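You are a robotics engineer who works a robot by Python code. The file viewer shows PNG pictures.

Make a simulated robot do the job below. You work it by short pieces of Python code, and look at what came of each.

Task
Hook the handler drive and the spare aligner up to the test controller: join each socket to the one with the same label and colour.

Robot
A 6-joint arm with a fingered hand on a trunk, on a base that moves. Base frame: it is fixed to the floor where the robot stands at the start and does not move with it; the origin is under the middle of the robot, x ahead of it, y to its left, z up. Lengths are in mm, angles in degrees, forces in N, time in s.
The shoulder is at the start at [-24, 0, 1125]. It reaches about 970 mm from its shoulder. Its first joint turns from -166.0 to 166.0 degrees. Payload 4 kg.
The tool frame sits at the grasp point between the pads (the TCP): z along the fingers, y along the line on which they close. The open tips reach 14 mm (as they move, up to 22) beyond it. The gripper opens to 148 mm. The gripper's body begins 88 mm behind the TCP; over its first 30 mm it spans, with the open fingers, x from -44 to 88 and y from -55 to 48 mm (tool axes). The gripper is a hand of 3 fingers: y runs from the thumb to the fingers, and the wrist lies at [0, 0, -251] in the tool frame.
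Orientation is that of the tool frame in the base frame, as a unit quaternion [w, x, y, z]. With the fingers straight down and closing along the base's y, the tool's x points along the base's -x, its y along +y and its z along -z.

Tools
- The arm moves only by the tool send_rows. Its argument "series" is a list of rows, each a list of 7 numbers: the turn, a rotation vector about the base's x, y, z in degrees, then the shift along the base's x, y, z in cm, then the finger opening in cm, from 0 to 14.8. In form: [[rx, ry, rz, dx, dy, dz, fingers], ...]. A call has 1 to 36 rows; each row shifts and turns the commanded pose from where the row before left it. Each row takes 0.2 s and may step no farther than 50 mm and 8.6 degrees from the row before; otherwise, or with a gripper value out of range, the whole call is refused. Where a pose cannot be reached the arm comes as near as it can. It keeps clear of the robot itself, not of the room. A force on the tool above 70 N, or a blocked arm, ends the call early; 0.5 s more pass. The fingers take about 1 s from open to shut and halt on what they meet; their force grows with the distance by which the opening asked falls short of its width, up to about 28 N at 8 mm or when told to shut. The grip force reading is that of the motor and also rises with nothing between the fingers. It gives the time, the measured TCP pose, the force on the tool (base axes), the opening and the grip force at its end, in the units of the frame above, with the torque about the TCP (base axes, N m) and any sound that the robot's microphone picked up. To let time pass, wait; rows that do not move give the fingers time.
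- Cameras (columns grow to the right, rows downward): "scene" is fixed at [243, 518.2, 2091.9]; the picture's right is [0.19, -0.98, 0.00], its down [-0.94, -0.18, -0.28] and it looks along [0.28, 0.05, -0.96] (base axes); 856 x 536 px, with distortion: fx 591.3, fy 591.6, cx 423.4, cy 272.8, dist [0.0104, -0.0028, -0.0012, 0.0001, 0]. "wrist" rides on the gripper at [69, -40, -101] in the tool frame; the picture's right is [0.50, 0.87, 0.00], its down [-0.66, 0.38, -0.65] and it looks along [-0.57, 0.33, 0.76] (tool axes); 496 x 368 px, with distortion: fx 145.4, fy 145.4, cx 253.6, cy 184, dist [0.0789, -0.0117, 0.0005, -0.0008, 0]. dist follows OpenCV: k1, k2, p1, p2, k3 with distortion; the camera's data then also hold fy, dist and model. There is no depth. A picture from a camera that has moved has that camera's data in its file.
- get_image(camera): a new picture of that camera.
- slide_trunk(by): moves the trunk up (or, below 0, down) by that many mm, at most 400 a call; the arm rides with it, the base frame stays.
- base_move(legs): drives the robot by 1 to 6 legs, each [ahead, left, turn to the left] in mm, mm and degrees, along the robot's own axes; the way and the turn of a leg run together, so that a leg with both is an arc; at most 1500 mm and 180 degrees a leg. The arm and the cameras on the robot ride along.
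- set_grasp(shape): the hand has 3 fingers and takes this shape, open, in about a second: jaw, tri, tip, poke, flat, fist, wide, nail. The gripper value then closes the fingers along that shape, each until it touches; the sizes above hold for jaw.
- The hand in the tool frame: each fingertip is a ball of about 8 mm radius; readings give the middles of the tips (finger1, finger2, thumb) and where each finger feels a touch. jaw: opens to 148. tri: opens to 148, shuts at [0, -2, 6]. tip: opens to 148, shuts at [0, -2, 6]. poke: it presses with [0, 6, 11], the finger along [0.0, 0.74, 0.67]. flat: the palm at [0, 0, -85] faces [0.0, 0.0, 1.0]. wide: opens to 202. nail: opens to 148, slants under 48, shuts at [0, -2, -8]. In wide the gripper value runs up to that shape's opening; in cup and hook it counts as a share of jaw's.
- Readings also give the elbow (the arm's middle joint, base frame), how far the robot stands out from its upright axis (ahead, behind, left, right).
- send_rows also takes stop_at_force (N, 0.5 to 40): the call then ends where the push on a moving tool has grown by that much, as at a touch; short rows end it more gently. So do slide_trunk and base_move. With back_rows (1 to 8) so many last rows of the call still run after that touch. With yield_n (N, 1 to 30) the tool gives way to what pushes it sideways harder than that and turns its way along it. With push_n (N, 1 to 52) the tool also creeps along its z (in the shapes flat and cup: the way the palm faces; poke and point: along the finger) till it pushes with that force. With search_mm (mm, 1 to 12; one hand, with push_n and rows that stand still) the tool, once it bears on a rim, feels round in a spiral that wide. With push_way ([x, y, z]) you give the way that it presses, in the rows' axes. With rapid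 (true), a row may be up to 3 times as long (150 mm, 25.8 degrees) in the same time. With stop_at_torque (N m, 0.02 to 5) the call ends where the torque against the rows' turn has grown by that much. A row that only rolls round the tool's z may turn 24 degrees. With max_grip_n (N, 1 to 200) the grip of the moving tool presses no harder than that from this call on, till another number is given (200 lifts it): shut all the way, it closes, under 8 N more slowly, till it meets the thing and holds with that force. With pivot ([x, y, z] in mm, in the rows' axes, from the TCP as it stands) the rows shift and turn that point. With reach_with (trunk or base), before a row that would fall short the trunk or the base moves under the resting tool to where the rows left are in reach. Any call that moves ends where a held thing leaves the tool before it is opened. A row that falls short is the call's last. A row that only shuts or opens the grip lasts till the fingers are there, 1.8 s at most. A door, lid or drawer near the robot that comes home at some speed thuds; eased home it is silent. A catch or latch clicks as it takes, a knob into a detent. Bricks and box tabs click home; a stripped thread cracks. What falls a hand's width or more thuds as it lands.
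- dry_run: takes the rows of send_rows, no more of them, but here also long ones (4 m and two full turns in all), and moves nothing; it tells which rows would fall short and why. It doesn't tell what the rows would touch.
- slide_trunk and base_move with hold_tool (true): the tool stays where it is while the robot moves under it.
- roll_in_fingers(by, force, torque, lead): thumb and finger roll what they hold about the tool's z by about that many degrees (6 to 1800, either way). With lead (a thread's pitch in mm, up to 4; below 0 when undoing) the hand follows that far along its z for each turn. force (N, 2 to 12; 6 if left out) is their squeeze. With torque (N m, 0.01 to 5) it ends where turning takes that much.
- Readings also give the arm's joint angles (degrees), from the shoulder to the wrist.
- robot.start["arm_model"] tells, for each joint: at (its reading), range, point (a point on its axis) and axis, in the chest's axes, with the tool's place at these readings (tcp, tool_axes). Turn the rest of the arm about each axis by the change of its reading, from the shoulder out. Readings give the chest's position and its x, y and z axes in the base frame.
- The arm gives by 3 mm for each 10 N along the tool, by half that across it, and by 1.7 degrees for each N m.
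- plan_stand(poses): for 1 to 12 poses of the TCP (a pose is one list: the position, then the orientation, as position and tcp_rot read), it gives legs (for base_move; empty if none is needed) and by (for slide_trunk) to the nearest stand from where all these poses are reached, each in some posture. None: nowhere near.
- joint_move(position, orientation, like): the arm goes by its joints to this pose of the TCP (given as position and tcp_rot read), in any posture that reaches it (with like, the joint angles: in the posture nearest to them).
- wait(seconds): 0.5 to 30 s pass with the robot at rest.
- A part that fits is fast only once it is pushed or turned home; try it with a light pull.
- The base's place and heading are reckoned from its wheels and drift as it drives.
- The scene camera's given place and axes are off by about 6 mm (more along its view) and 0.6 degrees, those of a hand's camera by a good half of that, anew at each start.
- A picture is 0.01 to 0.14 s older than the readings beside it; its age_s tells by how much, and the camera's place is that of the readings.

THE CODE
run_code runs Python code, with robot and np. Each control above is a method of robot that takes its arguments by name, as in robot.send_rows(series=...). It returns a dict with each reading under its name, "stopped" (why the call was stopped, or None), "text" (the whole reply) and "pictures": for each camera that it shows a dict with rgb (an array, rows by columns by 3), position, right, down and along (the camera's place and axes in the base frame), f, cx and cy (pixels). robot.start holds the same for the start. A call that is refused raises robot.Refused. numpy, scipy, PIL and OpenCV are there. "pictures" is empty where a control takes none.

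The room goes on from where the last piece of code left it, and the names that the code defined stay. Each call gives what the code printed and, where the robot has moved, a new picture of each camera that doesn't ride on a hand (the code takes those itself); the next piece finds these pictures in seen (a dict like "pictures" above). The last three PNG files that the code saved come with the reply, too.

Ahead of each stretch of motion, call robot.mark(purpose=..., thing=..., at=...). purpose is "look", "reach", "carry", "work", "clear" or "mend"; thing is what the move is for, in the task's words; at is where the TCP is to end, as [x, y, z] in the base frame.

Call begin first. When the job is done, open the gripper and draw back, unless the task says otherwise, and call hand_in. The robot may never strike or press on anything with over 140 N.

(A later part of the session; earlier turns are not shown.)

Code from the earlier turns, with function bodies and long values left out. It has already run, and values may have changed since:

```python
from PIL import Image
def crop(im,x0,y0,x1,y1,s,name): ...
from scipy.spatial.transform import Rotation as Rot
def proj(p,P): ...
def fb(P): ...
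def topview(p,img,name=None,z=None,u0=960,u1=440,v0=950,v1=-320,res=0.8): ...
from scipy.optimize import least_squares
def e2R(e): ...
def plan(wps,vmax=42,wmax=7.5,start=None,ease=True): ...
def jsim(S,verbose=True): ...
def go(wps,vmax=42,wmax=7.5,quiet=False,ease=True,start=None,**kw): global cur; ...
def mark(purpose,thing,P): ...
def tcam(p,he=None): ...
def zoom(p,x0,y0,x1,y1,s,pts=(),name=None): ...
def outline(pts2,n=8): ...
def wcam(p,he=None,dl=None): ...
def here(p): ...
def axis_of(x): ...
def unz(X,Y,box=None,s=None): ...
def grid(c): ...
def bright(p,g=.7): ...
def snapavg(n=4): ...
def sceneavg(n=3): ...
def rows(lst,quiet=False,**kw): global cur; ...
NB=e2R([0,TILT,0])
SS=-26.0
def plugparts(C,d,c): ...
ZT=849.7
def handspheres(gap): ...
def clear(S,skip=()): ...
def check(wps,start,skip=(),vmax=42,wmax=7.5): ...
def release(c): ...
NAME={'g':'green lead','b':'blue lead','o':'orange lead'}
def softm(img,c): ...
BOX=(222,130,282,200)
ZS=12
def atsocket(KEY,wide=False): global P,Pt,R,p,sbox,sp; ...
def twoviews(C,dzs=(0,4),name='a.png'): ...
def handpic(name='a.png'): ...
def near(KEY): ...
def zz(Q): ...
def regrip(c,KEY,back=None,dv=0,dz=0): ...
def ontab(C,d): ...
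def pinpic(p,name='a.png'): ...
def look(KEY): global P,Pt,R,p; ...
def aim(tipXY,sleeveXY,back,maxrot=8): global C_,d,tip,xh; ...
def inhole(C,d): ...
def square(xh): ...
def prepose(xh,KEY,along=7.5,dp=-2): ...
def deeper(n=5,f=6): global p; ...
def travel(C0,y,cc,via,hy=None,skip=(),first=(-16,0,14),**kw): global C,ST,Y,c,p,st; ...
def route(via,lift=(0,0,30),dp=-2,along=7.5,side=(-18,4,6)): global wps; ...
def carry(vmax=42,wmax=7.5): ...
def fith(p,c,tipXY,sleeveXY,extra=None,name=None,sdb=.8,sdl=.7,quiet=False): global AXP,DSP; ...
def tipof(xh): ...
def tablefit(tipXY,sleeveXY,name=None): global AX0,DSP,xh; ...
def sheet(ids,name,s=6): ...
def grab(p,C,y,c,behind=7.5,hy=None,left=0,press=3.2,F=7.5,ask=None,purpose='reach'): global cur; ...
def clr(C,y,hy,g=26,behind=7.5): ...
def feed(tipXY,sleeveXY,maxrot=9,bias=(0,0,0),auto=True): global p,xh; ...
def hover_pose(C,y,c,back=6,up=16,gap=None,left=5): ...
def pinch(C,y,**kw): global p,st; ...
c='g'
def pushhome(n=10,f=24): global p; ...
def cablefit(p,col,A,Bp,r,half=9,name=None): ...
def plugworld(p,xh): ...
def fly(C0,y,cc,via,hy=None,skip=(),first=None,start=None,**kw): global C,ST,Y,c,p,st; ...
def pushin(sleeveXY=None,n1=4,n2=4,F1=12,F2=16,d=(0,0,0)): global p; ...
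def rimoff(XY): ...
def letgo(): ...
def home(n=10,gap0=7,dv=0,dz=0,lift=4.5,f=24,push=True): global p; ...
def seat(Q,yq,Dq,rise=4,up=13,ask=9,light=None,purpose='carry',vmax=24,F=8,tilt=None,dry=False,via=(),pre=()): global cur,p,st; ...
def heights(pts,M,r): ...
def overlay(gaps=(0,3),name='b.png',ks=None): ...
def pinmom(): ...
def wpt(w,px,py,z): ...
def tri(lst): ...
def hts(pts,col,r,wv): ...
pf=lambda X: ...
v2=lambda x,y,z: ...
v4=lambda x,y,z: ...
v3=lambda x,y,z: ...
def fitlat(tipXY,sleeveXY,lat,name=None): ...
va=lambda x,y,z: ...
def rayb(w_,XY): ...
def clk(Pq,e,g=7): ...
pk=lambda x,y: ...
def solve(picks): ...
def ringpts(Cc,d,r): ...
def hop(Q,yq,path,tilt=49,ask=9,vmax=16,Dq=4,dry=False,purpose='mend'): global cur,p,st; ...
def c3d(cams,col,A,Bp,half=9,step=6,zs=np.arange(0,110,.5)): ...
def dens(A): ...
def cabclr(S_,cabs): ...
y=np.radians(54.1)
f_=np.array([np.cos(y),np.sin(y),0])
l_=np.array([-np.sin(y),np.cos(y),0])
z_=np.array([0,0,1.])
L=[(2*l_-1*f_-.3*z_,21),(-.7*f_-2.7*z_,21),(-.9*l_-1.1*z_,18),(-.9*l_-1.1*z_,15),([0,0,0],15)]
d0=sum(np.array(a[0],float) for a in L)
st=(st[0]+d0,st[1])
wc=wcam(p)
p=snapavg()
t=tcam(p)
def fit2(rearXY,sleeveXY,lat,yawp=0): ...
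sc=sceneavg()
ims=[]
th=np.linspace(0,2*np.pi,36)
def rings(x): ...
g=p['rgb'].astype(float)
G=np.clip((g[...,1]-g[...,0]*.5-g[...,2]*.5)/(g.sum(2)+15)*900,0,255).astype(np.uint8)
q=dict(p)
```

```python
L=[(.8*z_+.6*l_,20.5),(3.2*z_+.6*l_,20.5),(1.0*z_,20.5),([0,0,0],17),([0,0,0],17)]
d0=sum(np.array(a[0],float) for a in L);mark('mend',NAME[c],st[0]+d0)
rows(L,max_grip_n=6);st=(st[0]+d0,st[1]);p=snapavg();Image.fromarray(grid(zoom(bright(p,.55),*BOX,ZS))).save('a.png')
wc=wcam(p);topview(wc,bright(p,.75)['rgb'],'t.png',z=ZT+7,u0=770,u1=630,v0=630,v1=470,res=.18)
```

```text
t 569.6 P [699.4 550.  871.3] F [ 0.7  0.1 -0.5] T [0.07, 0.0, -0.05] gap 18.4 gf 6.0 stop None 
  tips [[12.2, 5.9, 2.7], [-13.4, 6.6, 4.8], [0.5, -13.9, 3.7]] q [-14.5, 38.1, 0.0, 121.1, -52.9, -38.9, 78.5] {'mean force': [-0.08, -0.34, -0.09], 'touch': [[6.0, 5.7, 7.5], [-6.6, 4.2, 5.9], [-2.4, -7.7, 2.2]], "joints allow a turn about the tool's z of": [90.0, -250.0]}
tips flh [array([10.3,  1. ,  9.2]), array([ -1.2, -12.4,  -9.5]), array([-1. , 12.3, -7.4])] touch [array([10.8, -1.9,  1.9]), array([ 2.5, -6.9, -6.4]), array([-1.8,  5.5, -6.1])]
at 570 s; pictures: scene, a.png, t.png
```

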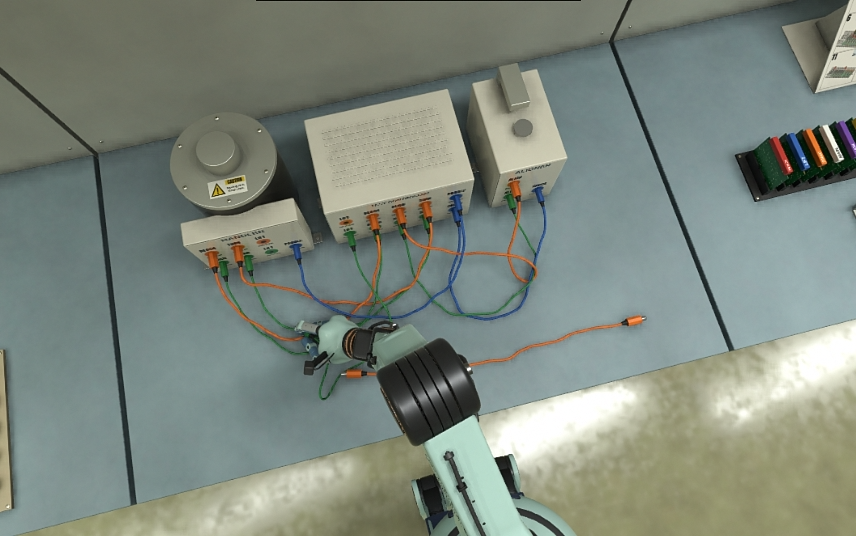

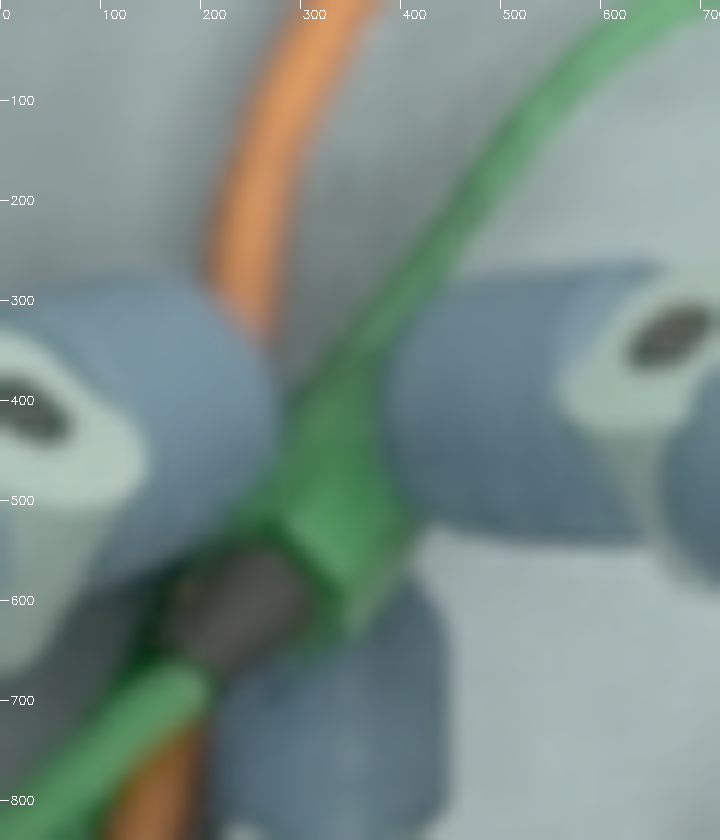

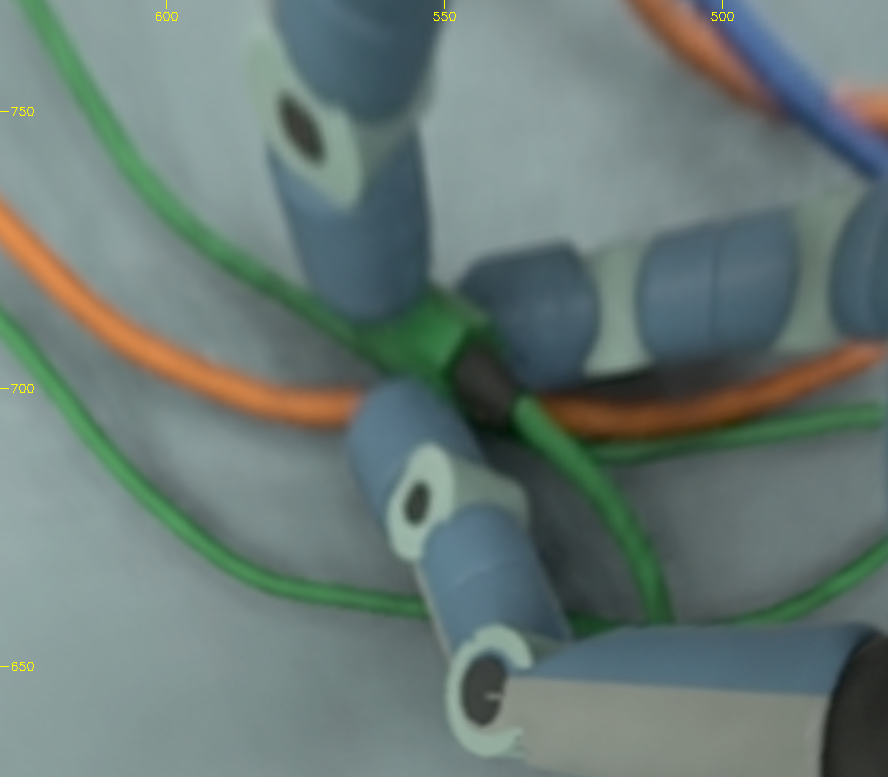

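```python
pp=NB.T@np.array([-.5,0,-8.5]);Pp=st[0]+st[1]@pp
e1=np.array([48.,39.,4.5]);R1=e2R(e1);T=Pp+[0,0,1.3]-R1@pp
dP,rv=T-st[0],Rot.from_matrix(R1@st[1].T).as_rotvec(degrees=True);print(T,dP,rv)
mark('mend',NAME[c],T)
rows([([0,0,.5],22.5),(dP/2,22.5,rv/2),(dP/2-[0,0,.5],22.5,rv/2),([0,0,0],22.5),([0,0,0],13),([0,0,0],13)],max_grip_n=6);st=(T,R1)
p=snapavg();Image.fromarray(grid(zoom(bright(p,.55),*BOX,ZS))).save('a.png')
```

```text
[700.6 550.7 872.8] [1. 1. 1.] [-7.8  6.3 -5.3]
t 572.0 P [702.1 549.9 870.6] F [-0.  -0.1  0.3] T [0.0, 0.03, -0.01] gap 18.8 gf 4.7 stop None 
  tips [[11.5, 6.5, 4.6], [-13.0, 7.0, 4.3], [0.1, -13.5, 5.3]] q [-18.8, 34.6, 0.0, 118.9, -54.8, -23.7, 89.9] {'mean force': [0.01, 0.11, 0.14], 'touch': [[5.7, 5.9, 7.2], [-8.0, 4.1, 6.3], [-1.7, -8.5, 1.7]], "joints allow a turn about the tool's z of": [80.0, -260.0]}
tips flh [array([11.6,  0.1,  7.8]), array([ -1.2, -12.6,  -8.8]), array([ 0.2, 11.7, -8.5])] touch [array([10.5, -2.3,  2. ]), array([ 2.1, -7.6, -7.7]), array([-2.1,  6.5, -5.6])]
at 572 s; pictures: scene, a.png
```

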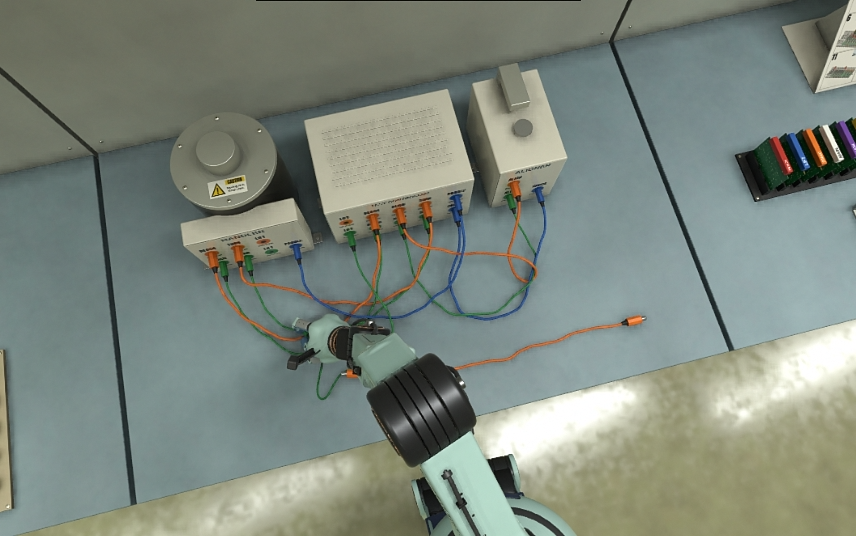

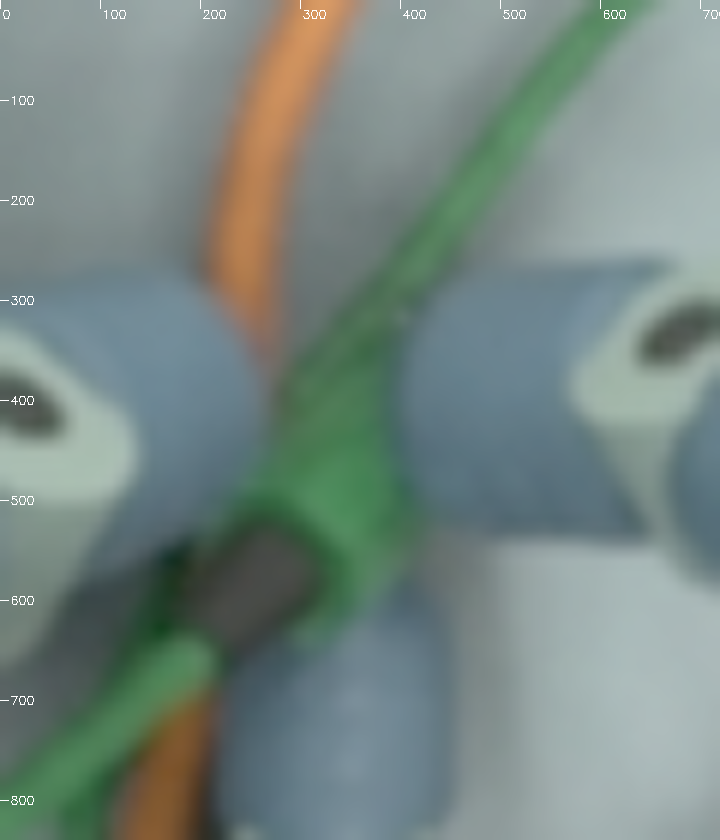

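```python
mark('mend',NAME[c],st[0]+[0,0,3.5])
rows([([0,0,1],21),([0,0,2.5],21),([0,0,0],21)],max_grip_n=6);st=(st[0]+[0,0,3.5],st[1])
p=snapavg();Image.fromarray(grid(zoom(bright(p,.55),*BOX,ZS))).save('a.png')
```

```text
t 572.9 P [700.9 550.7 876.1] F [-0.1  0.4 -1. ] T [0.01, -0.0, 0.03] gap 20.8 gf 0.1 stop None 
  tips [[16.4, 10.4, 5.6], [-16.6, 9.4, 6.5], [-0.1, -18.0, 6.0]] q [-18.8, 34.1, 0.0, 119.0, -55.5, -23.4, 90.8] {"joints allow a turn about the tool's z of": [80.0, -260.0]}
tips flh [array([16.1, -0.8, 12.1]), array([ -0.6, -16.4, -11.6]), array([ -0.7,  15.5, -10.9])] touch []
at 573 s; pictures: scene, a.png
```

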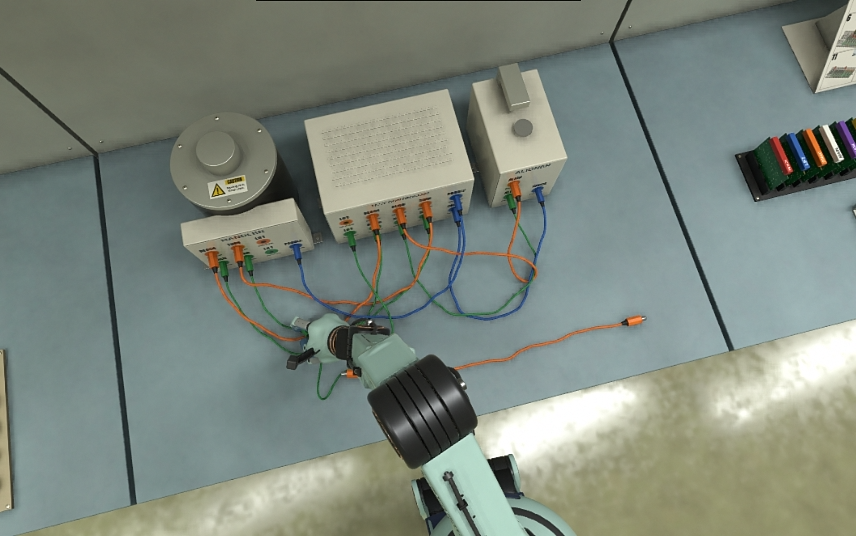

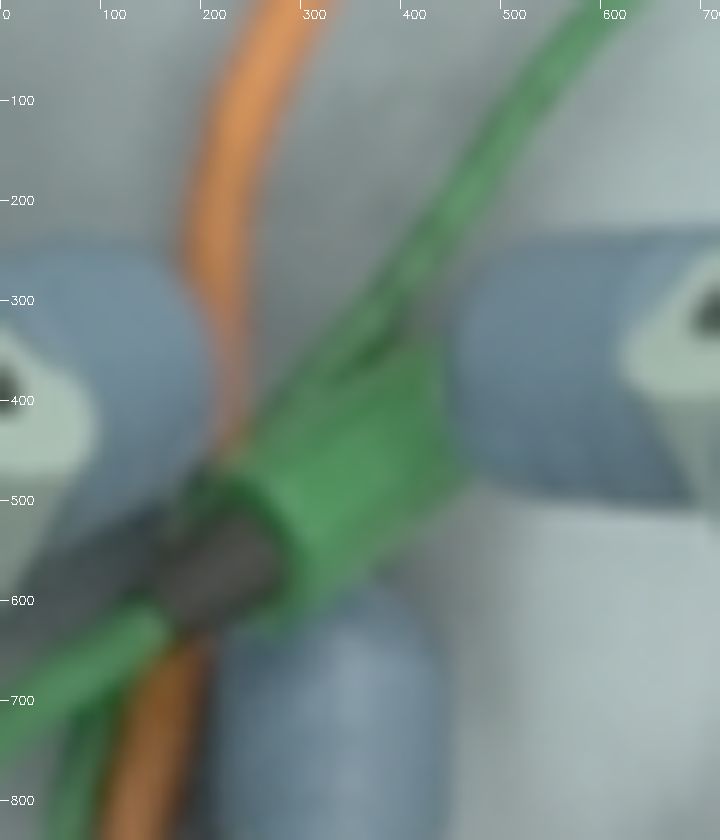

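```python
t=tcam(p);Ph,Rh=here(p)
def fit3(rearXY,sleeveXY,frontXY,hfront):
    a=unz(*rearXY);b=unz(*sleeveXY);cf=unz(*frontXY)
    def f(x):
        C,d=axis_of(x)
        return np.r_[(proj(t,C-15*d)[0]-a)/.4,(proj(t,C+d*SS)[0]-b)/.4,(proj(t,C+15*d)[0]-cf)/.8,((Ph+Rh@(C+15*d))[2]-ZT-hfront)/.3]
    s=least_squares(f,np.array([6,-1,-8,-10,-10.]));x=s.x;C,d=axis_of(x);dn=NB@d;Cw,dw=plugworld(p,x)
    print(x.round(1),'axis at pinch',(x[:3]+dn*(.3-x[0])/dn[0]).round(1),s.fun.round(1),'world',(Cw-[0,0,ZT]).round(1),'yaw',np.degrees(np.arctan2(dw[1],dw[0])).round(1),'pitch',np.degrees(np.arcsin(dw[2])).round(1));return x
ims=[]
for hf,fr in ((6,(432,405)),(6,(450,392)),(10,(432,405))):
    x=fit3((232,555),(150,620),fr,hf);ims.append(zoom(bright(p,.5),228,145,272,195,11,rings(x)))
Image.fromarray(np.hstack(ims)).save('b.png')
g=p['rgb'].astype(float);G=np.clip((g[...,1]-g[...,0]*.5-g[...,2]*.5)/(g.sum(2)+15)*700,0,255).astype(np.uint8)
q=dict(p);q['rgb']=np.dstack([G]*3)
Image.fromarray(grid(zoom(q,*BOX,ZS))).save('a.png')
wc=wcam(p);topview(wc,bright(p,.75)['rgb'],'t.png',z=ZT+7,u0=770,u1=630,v0=630,v1=470,res=.18)
```

```text
[  9.3  -3.8 -10.7 -20.2 -10.9] axis at pinch [ 0.3 -0.5 -8.8] [ 0.7 -0.2 -0.5  0.2 -0.3  0.1 -0. ] world [706.3 553.2  12.5] yaw 28.2 pitch -25.6
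[ 10.8  -4.6 -11.3 -18.3  -6.6] axis at pinch [  0.3  -1.1 -10. ] [ 1.2 -0.5 -0.9  0.4 -0.5  0.2 -0. ] world [707.7 553.7  11.4] yaw 30.3 pitch -21.3
[  7.   -1.4  -6.9 -21.1 -12.8] axis at pinch [ 0.3  1.2 -5.3] [ 0.8 -0.3 -0.5  0.2 -0.4  0.1 -0. ] world [703.8 553.6  16.9] yaw 27.2 pitch -27.5
at 573 s; pictures: b.png, a.png, t.png
```

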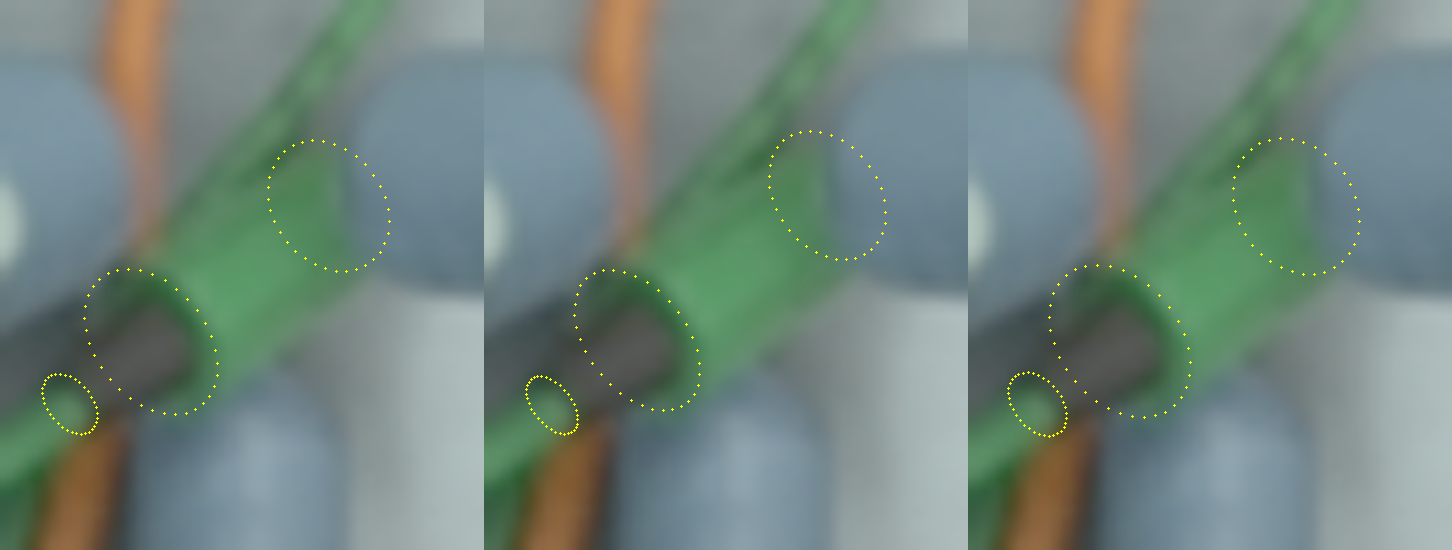

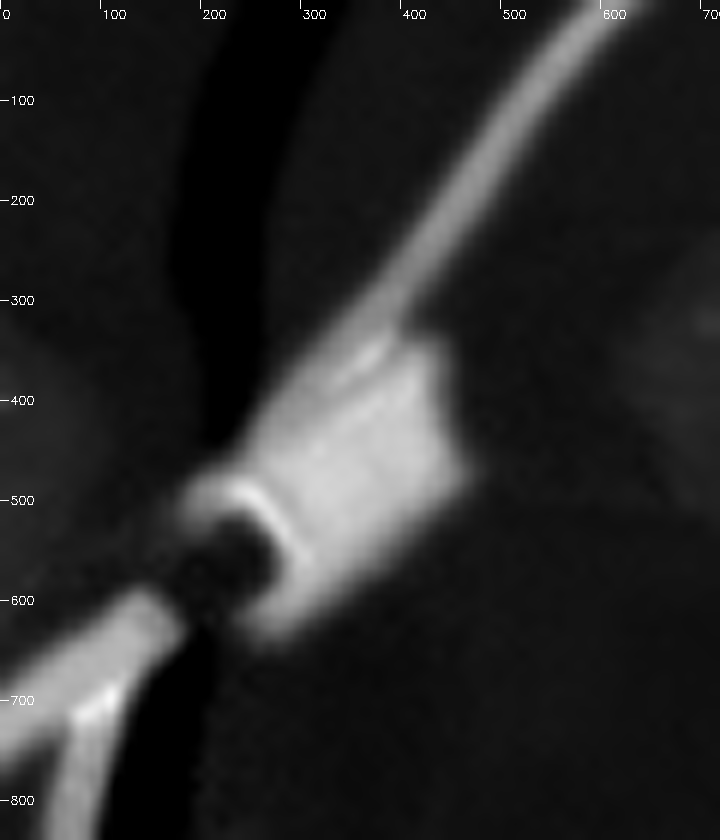

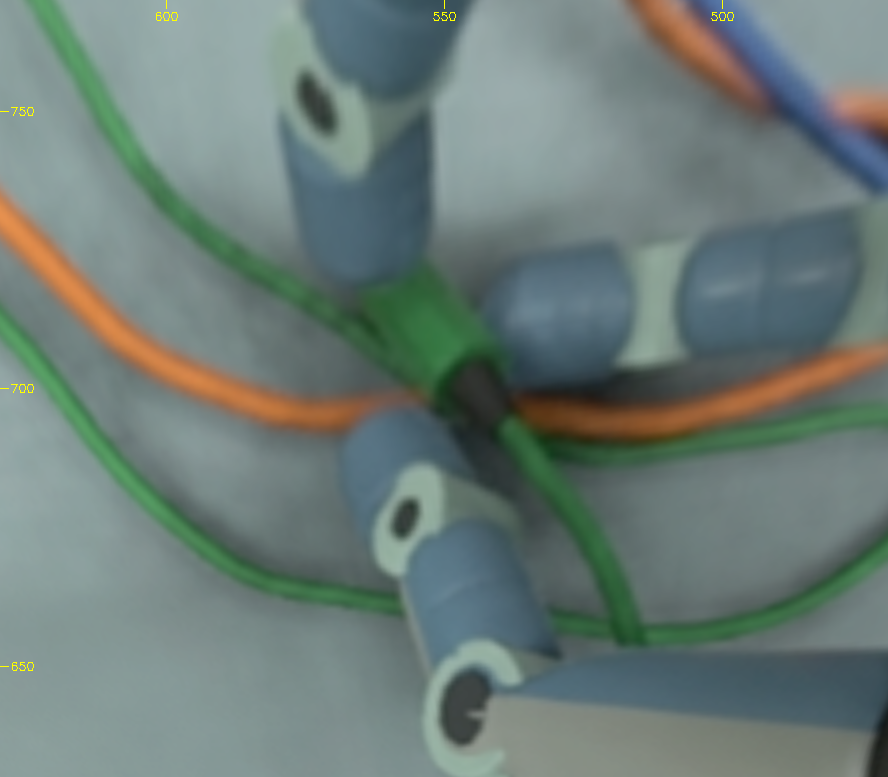

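```python
x=fit3((232,555),(150,620),(438,400),6.2);Cw,dw=plugworld(p,x)
A=Cw-6.5*dw;e1=np.array([30.,38,4.5]);R1=e2R(e1);T=A-R1@(NB.T@np.array([.3,-.3,-6.8]))
Pm,Rm=here(p);dP=T-Pm;rv=Rot.from_matrix(R1@Rm.T).as_rotvec(degrees=True);print(A,T,dP,rv)
rw,S_=plan([(T,e1,21)],start=(Pm,Rm));print(jsim(S_,False),clear(S_))
mark('mend',NAME[c],T)
rows([(dP/3,22,rv/3)]*3+[([0,0,0],22)],max_grip_n=6);st=(st[0]+dP,Rot.from_rotvec(rv,degrees=True).as_matrix()@st[1])
p=snapavg();Image.fromarray(grid(zoom(bright(p,.55),*BOX,ZS))).save('a.png')
```

```text
[  9.7  -3.9 -10.7 -19.6  -9.6] axis at pinch [ 0.3 -0.6 -9. ] [ 0.8 -0.3 -0.6  0.3 -0.4  0.1 -0. ] world [706.6 553.4  12.4] yaw 28.9 pitch -24.3
[701.4 550.6 864.7] [702.8 551.1 871.3] [ 2.9  0.8 -3.7] [ -0.7   0.7 -17.9]
(np.float64(15.0), np.float64(0.0), np.float64(20.0), array([-25.,  34., 121., -12., -20.,  68.])) {'panel': 150, 'table': 1, 'plugs': 97}
t 574.1 P [704.3 550.6 872.2] F [-0.6  0.3  0.6] T [0.01, 0.03, -0.01] gap 21.9 gf 0.2 stop None 
  tips [[16.6, 8.9, 5.8], [-16.6, 9.4, 6.5], [-0.3, -19.3, 6.6]] q [-24.9, 33.7, 0.0, 121.3, -12.3, -19.7, 68.5] {"joints allow a turn about the tool's z of": [100.0, -240.0]}
tips flh [array([16. ,  0.6, 11.5]), array([ -0.6, -16.4, -11.6]), array([ -0.7,  16.6, -11.9])] touch []
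at 574 s; pictures: scene, a.png
```

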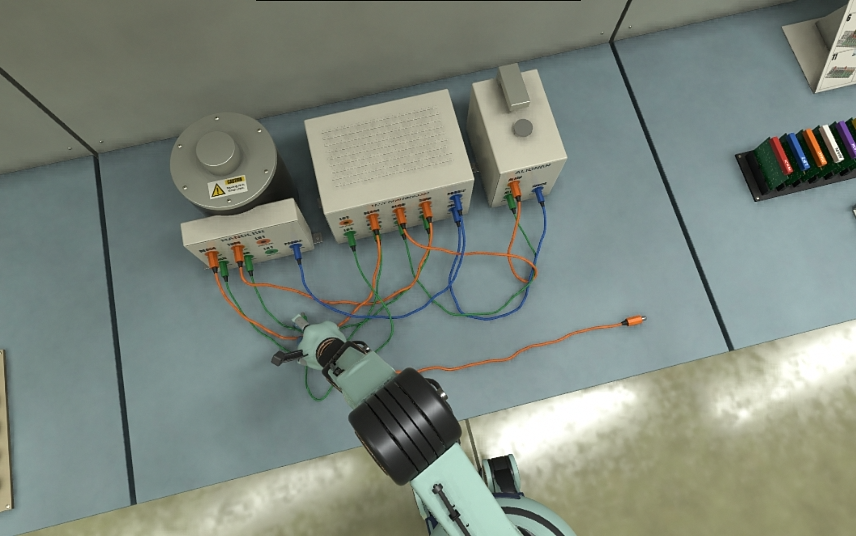

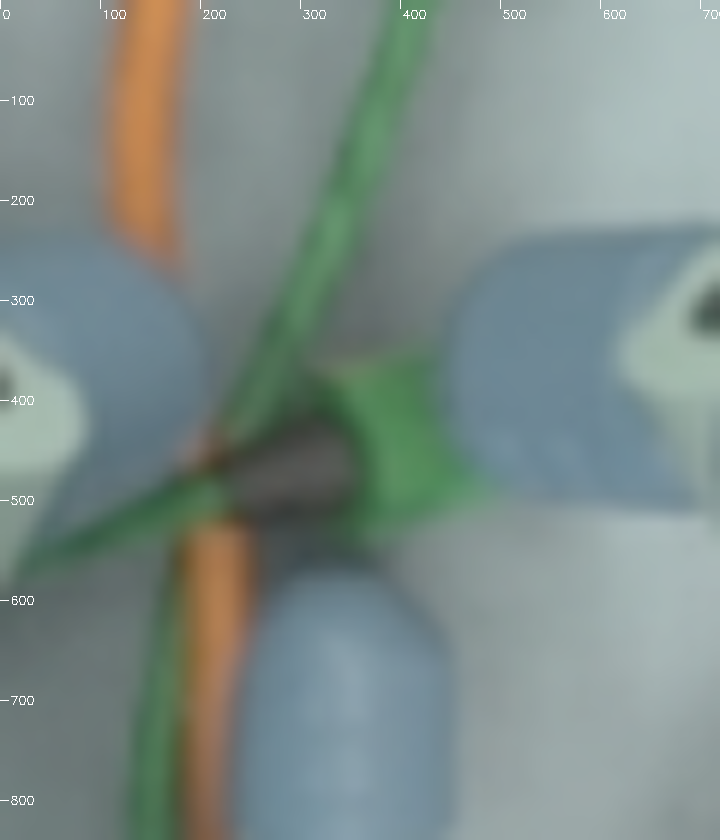

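```python
t=tcam(p);Ph,Rh=here(p)
ims=[]
for hf,fr in ((6.3,(500,410)),(6.3,(530,405))):
    x=fit3((322,463),(222,490),fr,hf);ims.append(zoom(bright(p,.5),228,145,278,195,11,rings(x)))
Image.fromarray(np.hstack(ims)).save('b.png')
crop(bright(p,.75)['rgb'],100,0,450,330,3,'w.png')
sc=sceneavg();topview(sc,sc['rgb'],'t.png',z=ZT+6,u0=860,u1=520,v0=700,v1=380,res=.35)
```

```text
[ 14.1  -3.8  -4.7 -35.  -13.1] axis at pinch [ 0.3  5.8 -0.8] [-1.3  0.2  0.9 -0.1  0.7 -0.1  0. ] world [716.2 553.2  13.3] yaw -6.2 pitch -28.0
[ 16.   -5.3  -5.3 -34.3  -8.1] axis at pinch [ 0.3  5.4 -2.6] [-0.4  0.1  0.3 -0.   0.2 -0.   0. ] world [718.3 552.8  12.2] yaw -5.1 pitch -23.1
at 574 s; pictures: b.png, w.png, t.png
```

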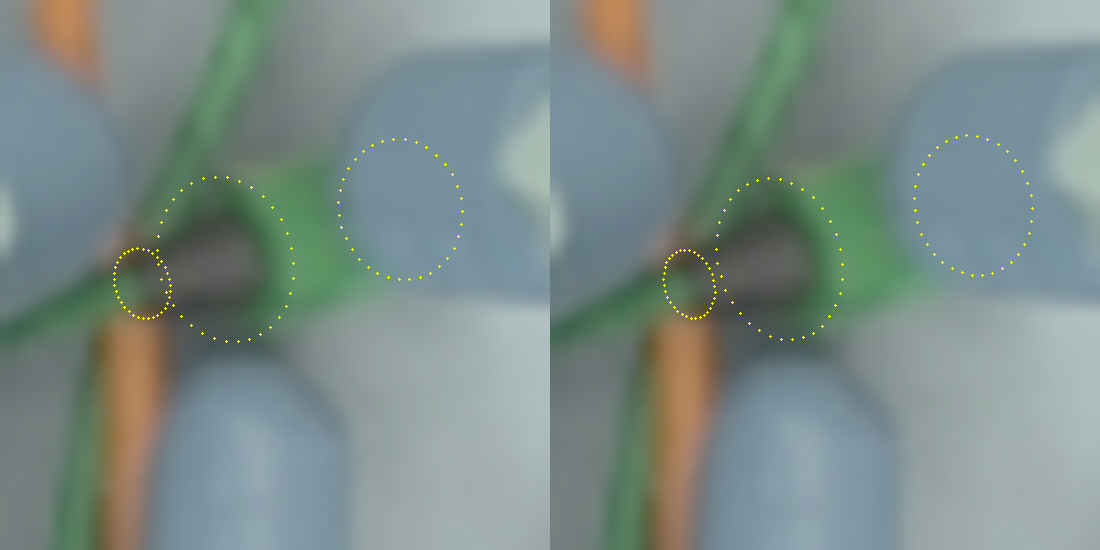

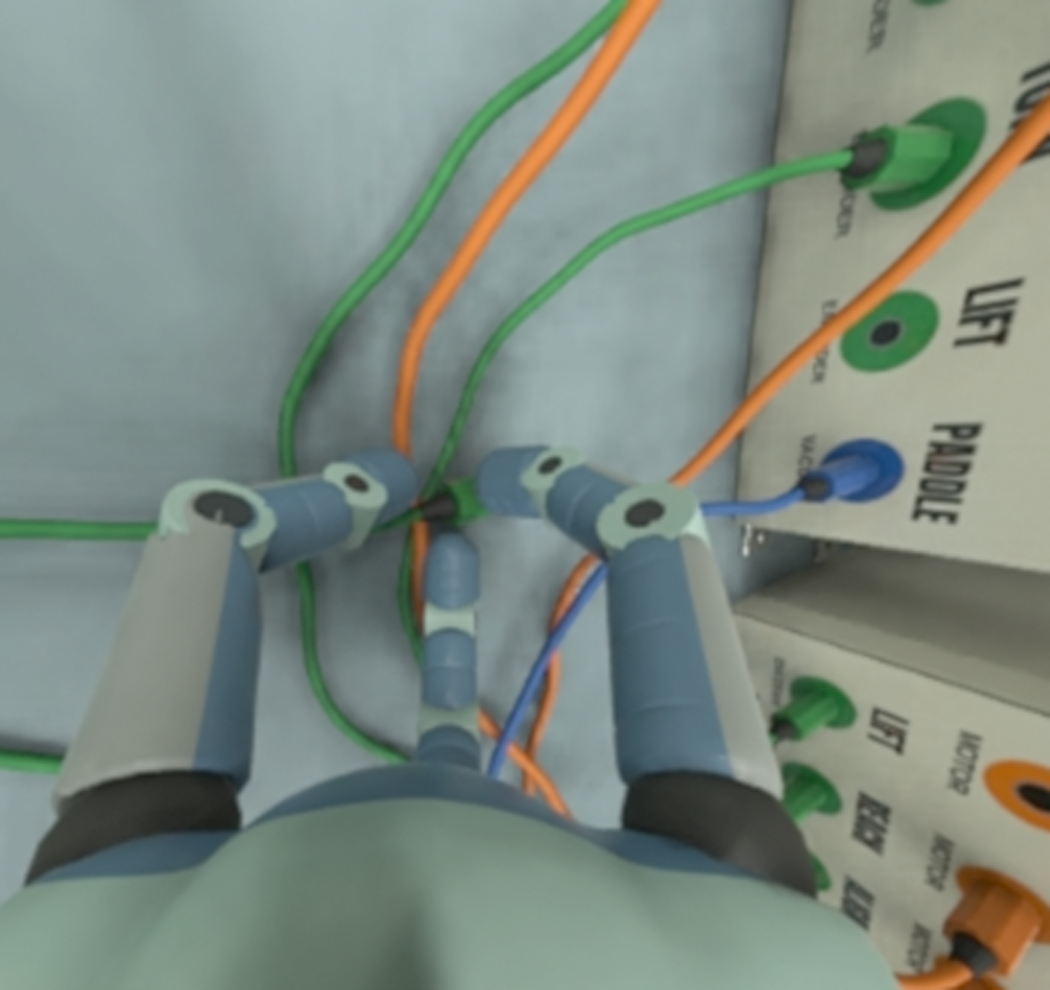

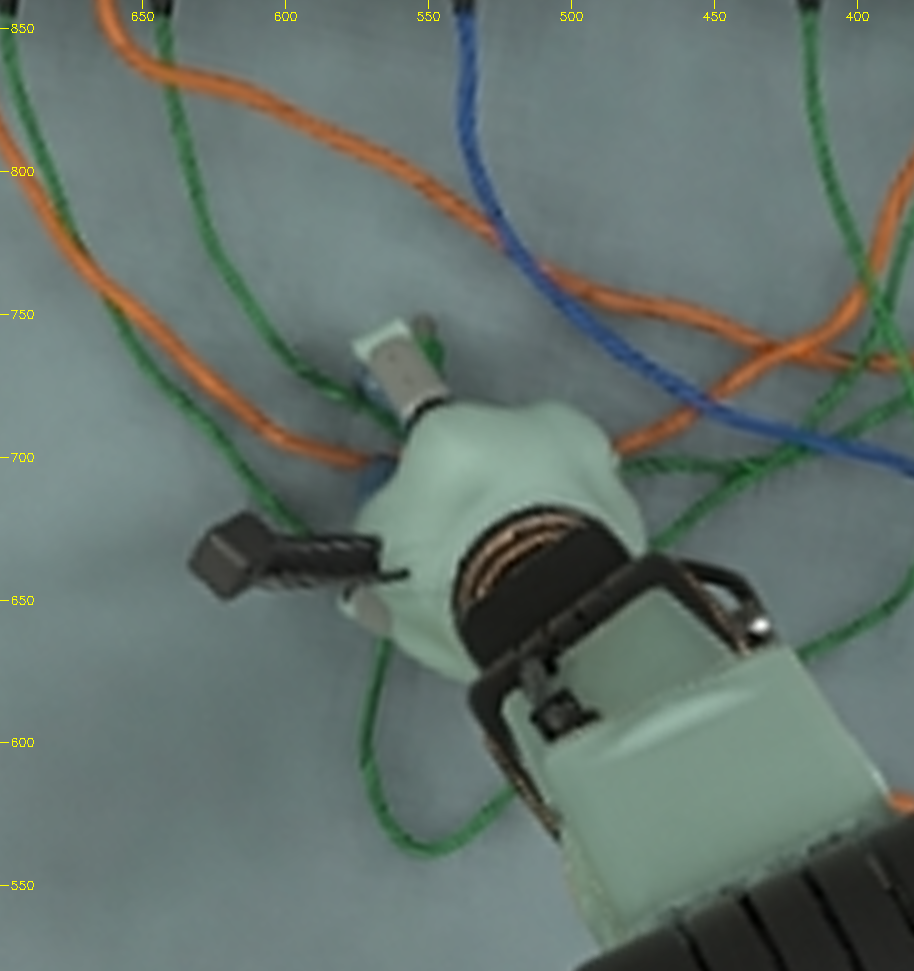

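```python
wc=wcam(p)
pr=proj(sc,fb(np.array([[728,552,ZT+8]])))[0];x0,y0=int(pr[0])-20,int(pr[1])-20
def wrings(cam,C_,d_,spec=((-15,6.8),(15,6.8),(-26,2.7),(25,2.5))):
    a=np.cross(d_,[0,0,1]);a/=np.linalg.norm(a);b=np.cross(d_,a)
    return np.vstack([proj(cam,fb(C_+s*d_+r*(np.cos(th)[:,None]*a+np.sin(th)[:,None]*b))) for s,r in spec])
def dirv(y,pt): y,pt=np.radians([y,pt]);return np.array([np.cos(y)*np.cos(pt),np.sin(y)*np.cos(pt),np.sin(pt)])
def fit4(rearXY,sleeveXY,pt,hf=6.4):
    a=unz(*rearXY);b=unz(*sleeveXY)
    def f(x):
        C=x[:3];d=dirv(x[3],pt)
        return np.r_[(proj(wc,fb(C-15*d))[0]-a)/.4,(proj(wc,fb(C+d*SS))[0]-b)/.4,((C+15*d)[2]-ZT-hf)/.3]
    s=least_squares(f,np.array([722,552,ZT+10,-5.]));print(pt,(s.x-[0,0,ZT,0]).round(1),s.fun.round(1));return s.x[:3],dirv(s.x[3],pt)
im1=[];im2=[]
for pt in (-6,-12,-18):
    C_,d_=fit4((322,463),(222,490),pt)
    im1.append(zoom(bright(p,.55),232,150,272,185,11,wrings(wc,C_,d_)));im2.append(zoom(sc,x0,y0,x0+40,y0+40,11,wrings(sc,C_,d_)))
Image.fromarray(np.vstack([np.hstack(im1),np.hstack(im2)])).save('b.png')
```

```text
-6 [724.5 551.5   7.9  -1.3] [ 1.6 -0.2 -1.4  0.2 -0.1]
-12 [722.5 551.9   9.5  -2.7] [ 1.1 -0.1 -1.   0.1 -0.1]
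-18 [720.2 552.4  11.   -4. ] [ 0.4 -0.  -0.4  0.  -0. ]
at 574 s; pictures: b.png
```

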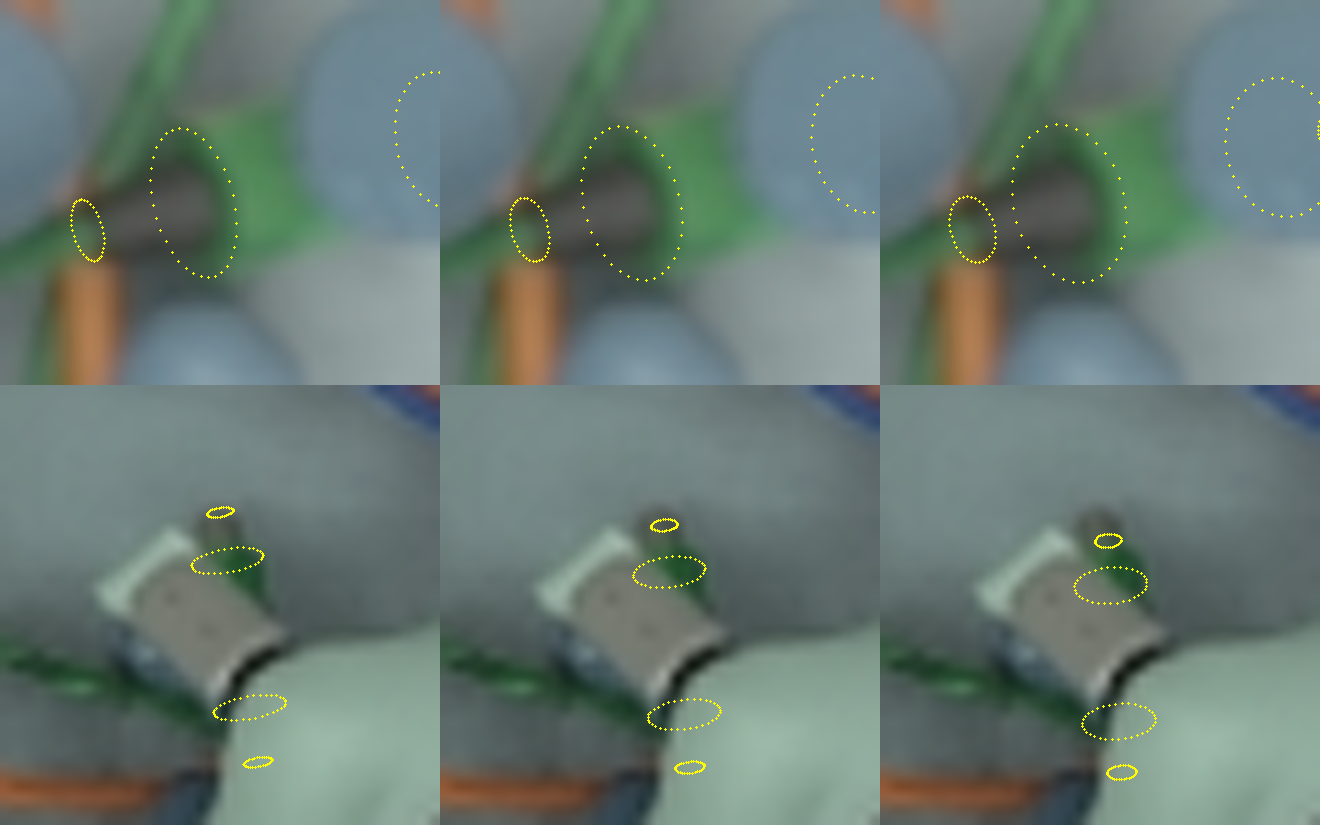

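```python
GT=38;C0=np.array([724.5,552,857.]);P0,R0=here(p)
Ph,eh,gh=hover_pose(C0,-3,'g',back=1,up=11,left=.5,gap=23)
wps=[(P0+[1,0,8],(27,38,4.5),23,.6),((P0+Ph)/2+[0,0,8],(12,38,4.5),23),(Ph,eh,gh,.8)];print(Ph);check(wps,(P0,R0),vmax=14,wmax=7)
mark('mend',NAME[c],Ph);go(wps,14,7,start=(P0,R0))
p=snapavg();Image.fromarray(grid(zoom(bright(p,.55),*BOX,ZS))).save('a.png')
wc=wcam(p);topview(wc,bright(p,.75)['rgb'],'t.png',z=ZT+7,u0=780,u1=640,v0=630,v1=470,res=.18)
```

```text
[719.  551.9 880.4]
7 rows; joint step,err,min q5,q 20.0 0.0 19.0 [-35.  35. 115.  65. -26.  28.] {'panel': 131, 'table': 4, 'plugs': 76}
t 575.9 P [719.6 553.7 880.6] F [-0.8 -0.4  0.3] T [0.0, 0.01, 0.02] gap 22.8 gf 0.0 stop None 
  tips [[16.0, 10.8, 6.4], [-17.4, 9.2, 5.7], [-0.3, -19.3, 6.6]] q [-35.6, 35.5, 0.0, 115.0, 66.5, -25.7, 27.2] {"joints allow a turn about the tool's z of": [140.0, -200.0]}
at 576 s; pictures: scene, a.png, t.png
```

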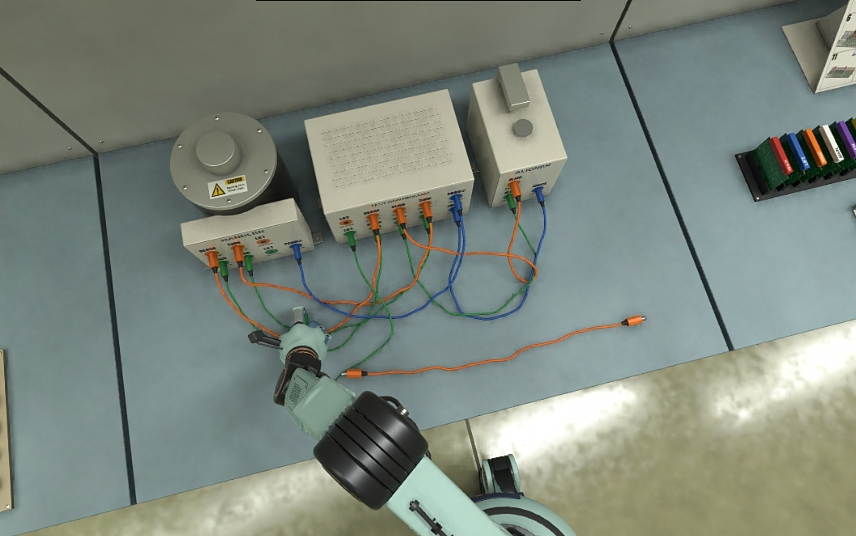

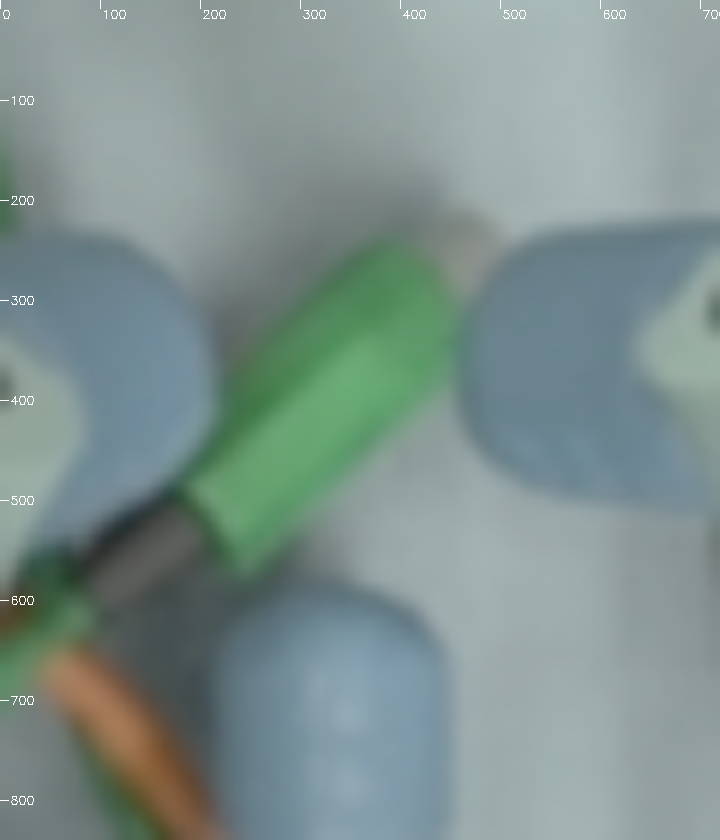

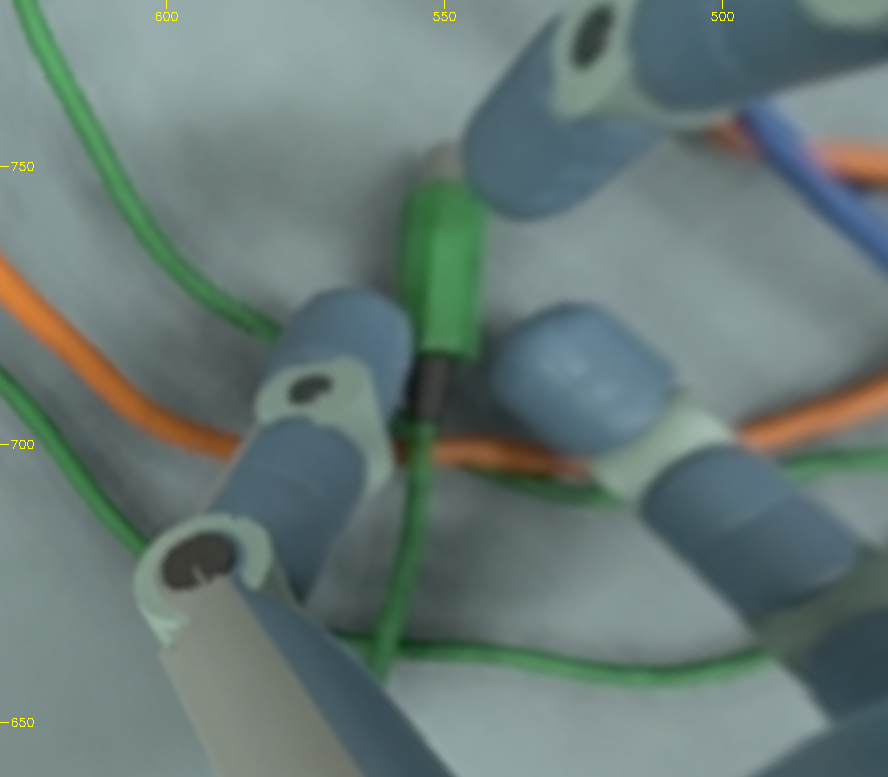

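```python
wc=wcam(p);sc=sceneavg()
def fit5(noseXY,rearXY,sleeveXY,hf=6.5,pt=None):
    n_=unz(*noseXY);a=unz(*rearXY);b=unz(*sleeveXY)
    def f(x):
        C=x[:3];d=dirv(x[3],x[4])
        return np.r_[(proj(wc,fb(C+x[5]*d))[0]-n_)/.4,(proj(wc,fb(C-15*d))[0]-a)/.6,(proj(wc,fb(C+d*SS))[0]-b)/.4,((C+15*d)[2]-ZT-hf)/.3,(x[5]-24.3)/.6,0 if pt is None else (x[4]-pt)*5]
    s=least_squares(f,np.array([730,552,ZT+8,-5.,-4,24.3]));print((s.x-[0,0,ZT,0,0,0]).round(1),s.fun.round(1));return s.x[:3],dirv(s.x[3],s.x[4])
pr=proj(sc,fb(np.array([[730,552,ZT+8]])))[0];x0,y0=int(pr[0])-20,int(pr[1])-20
im1=[];im2=[]
for pt in (0,-5,-10):
    C_,d_=fit5((468,245),(207,523),(88,598),pt=pt)
    im1.append(zoom(bright(p,.55),225,143,270,188,10,wrings(wc,C_,d_)));im2.append(zoom(sc,x0,y0,x0+45,y0+40,10,wrings(sc,C_,d_)))
fit5((468,245),(207,523),(88,598))
Image.fromarray(np.vstack([np.hstack(im1),np.hstack(im2)])).save('b.png')
zs=np.arange(0,110,.5)
print('TURN o');print(c3d([sc,wc],'o',(780,528),(822,625),zs=zs,half=22,step=12))
crop(bright(p,.75)['rgb'],100,0,450,330,3,'w.png')
```

```text
[730.2 551.1   6.4  -3.9  -0.   22.6] [ 2.2 -0.9 -3.3 -0.7  0.4  1.4 -0.4 -2.8 -0.2]
[729.8 551.7   7.7  -6.   -5.   23.2] [ 1.6 -0.5 -3.1 -0.9  0.7  1.1 -0.3 -1.8 -0.2]
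[729.3 552.4   9.1  -8.  -10.   24. ] [ 0.7  0.1 -2.9 -1.1  1.2  0.7 -0.1 -0.6 -0.1]
[729.1 552.6   9.5  -8.6 -11.6  24.2] [ 0.4  0.3 -2.8 -1.2  1.5  0.5  0.  -0.1  0. ]
TURN o
[[779.2 528.3  19.6   0.2]
 [783.  539.8  28.3   0.6]
 [788.9 550.3  37.7   0.6]
 [793.3 561.5  46.    0.7]
 [796.7 573.1  53.7   0.7]
 [800.2 584.6  63.4   0.7]
 [803.6 596.3  75.3   0.7]]
at 576 s; pictures: b.png, w.png
```

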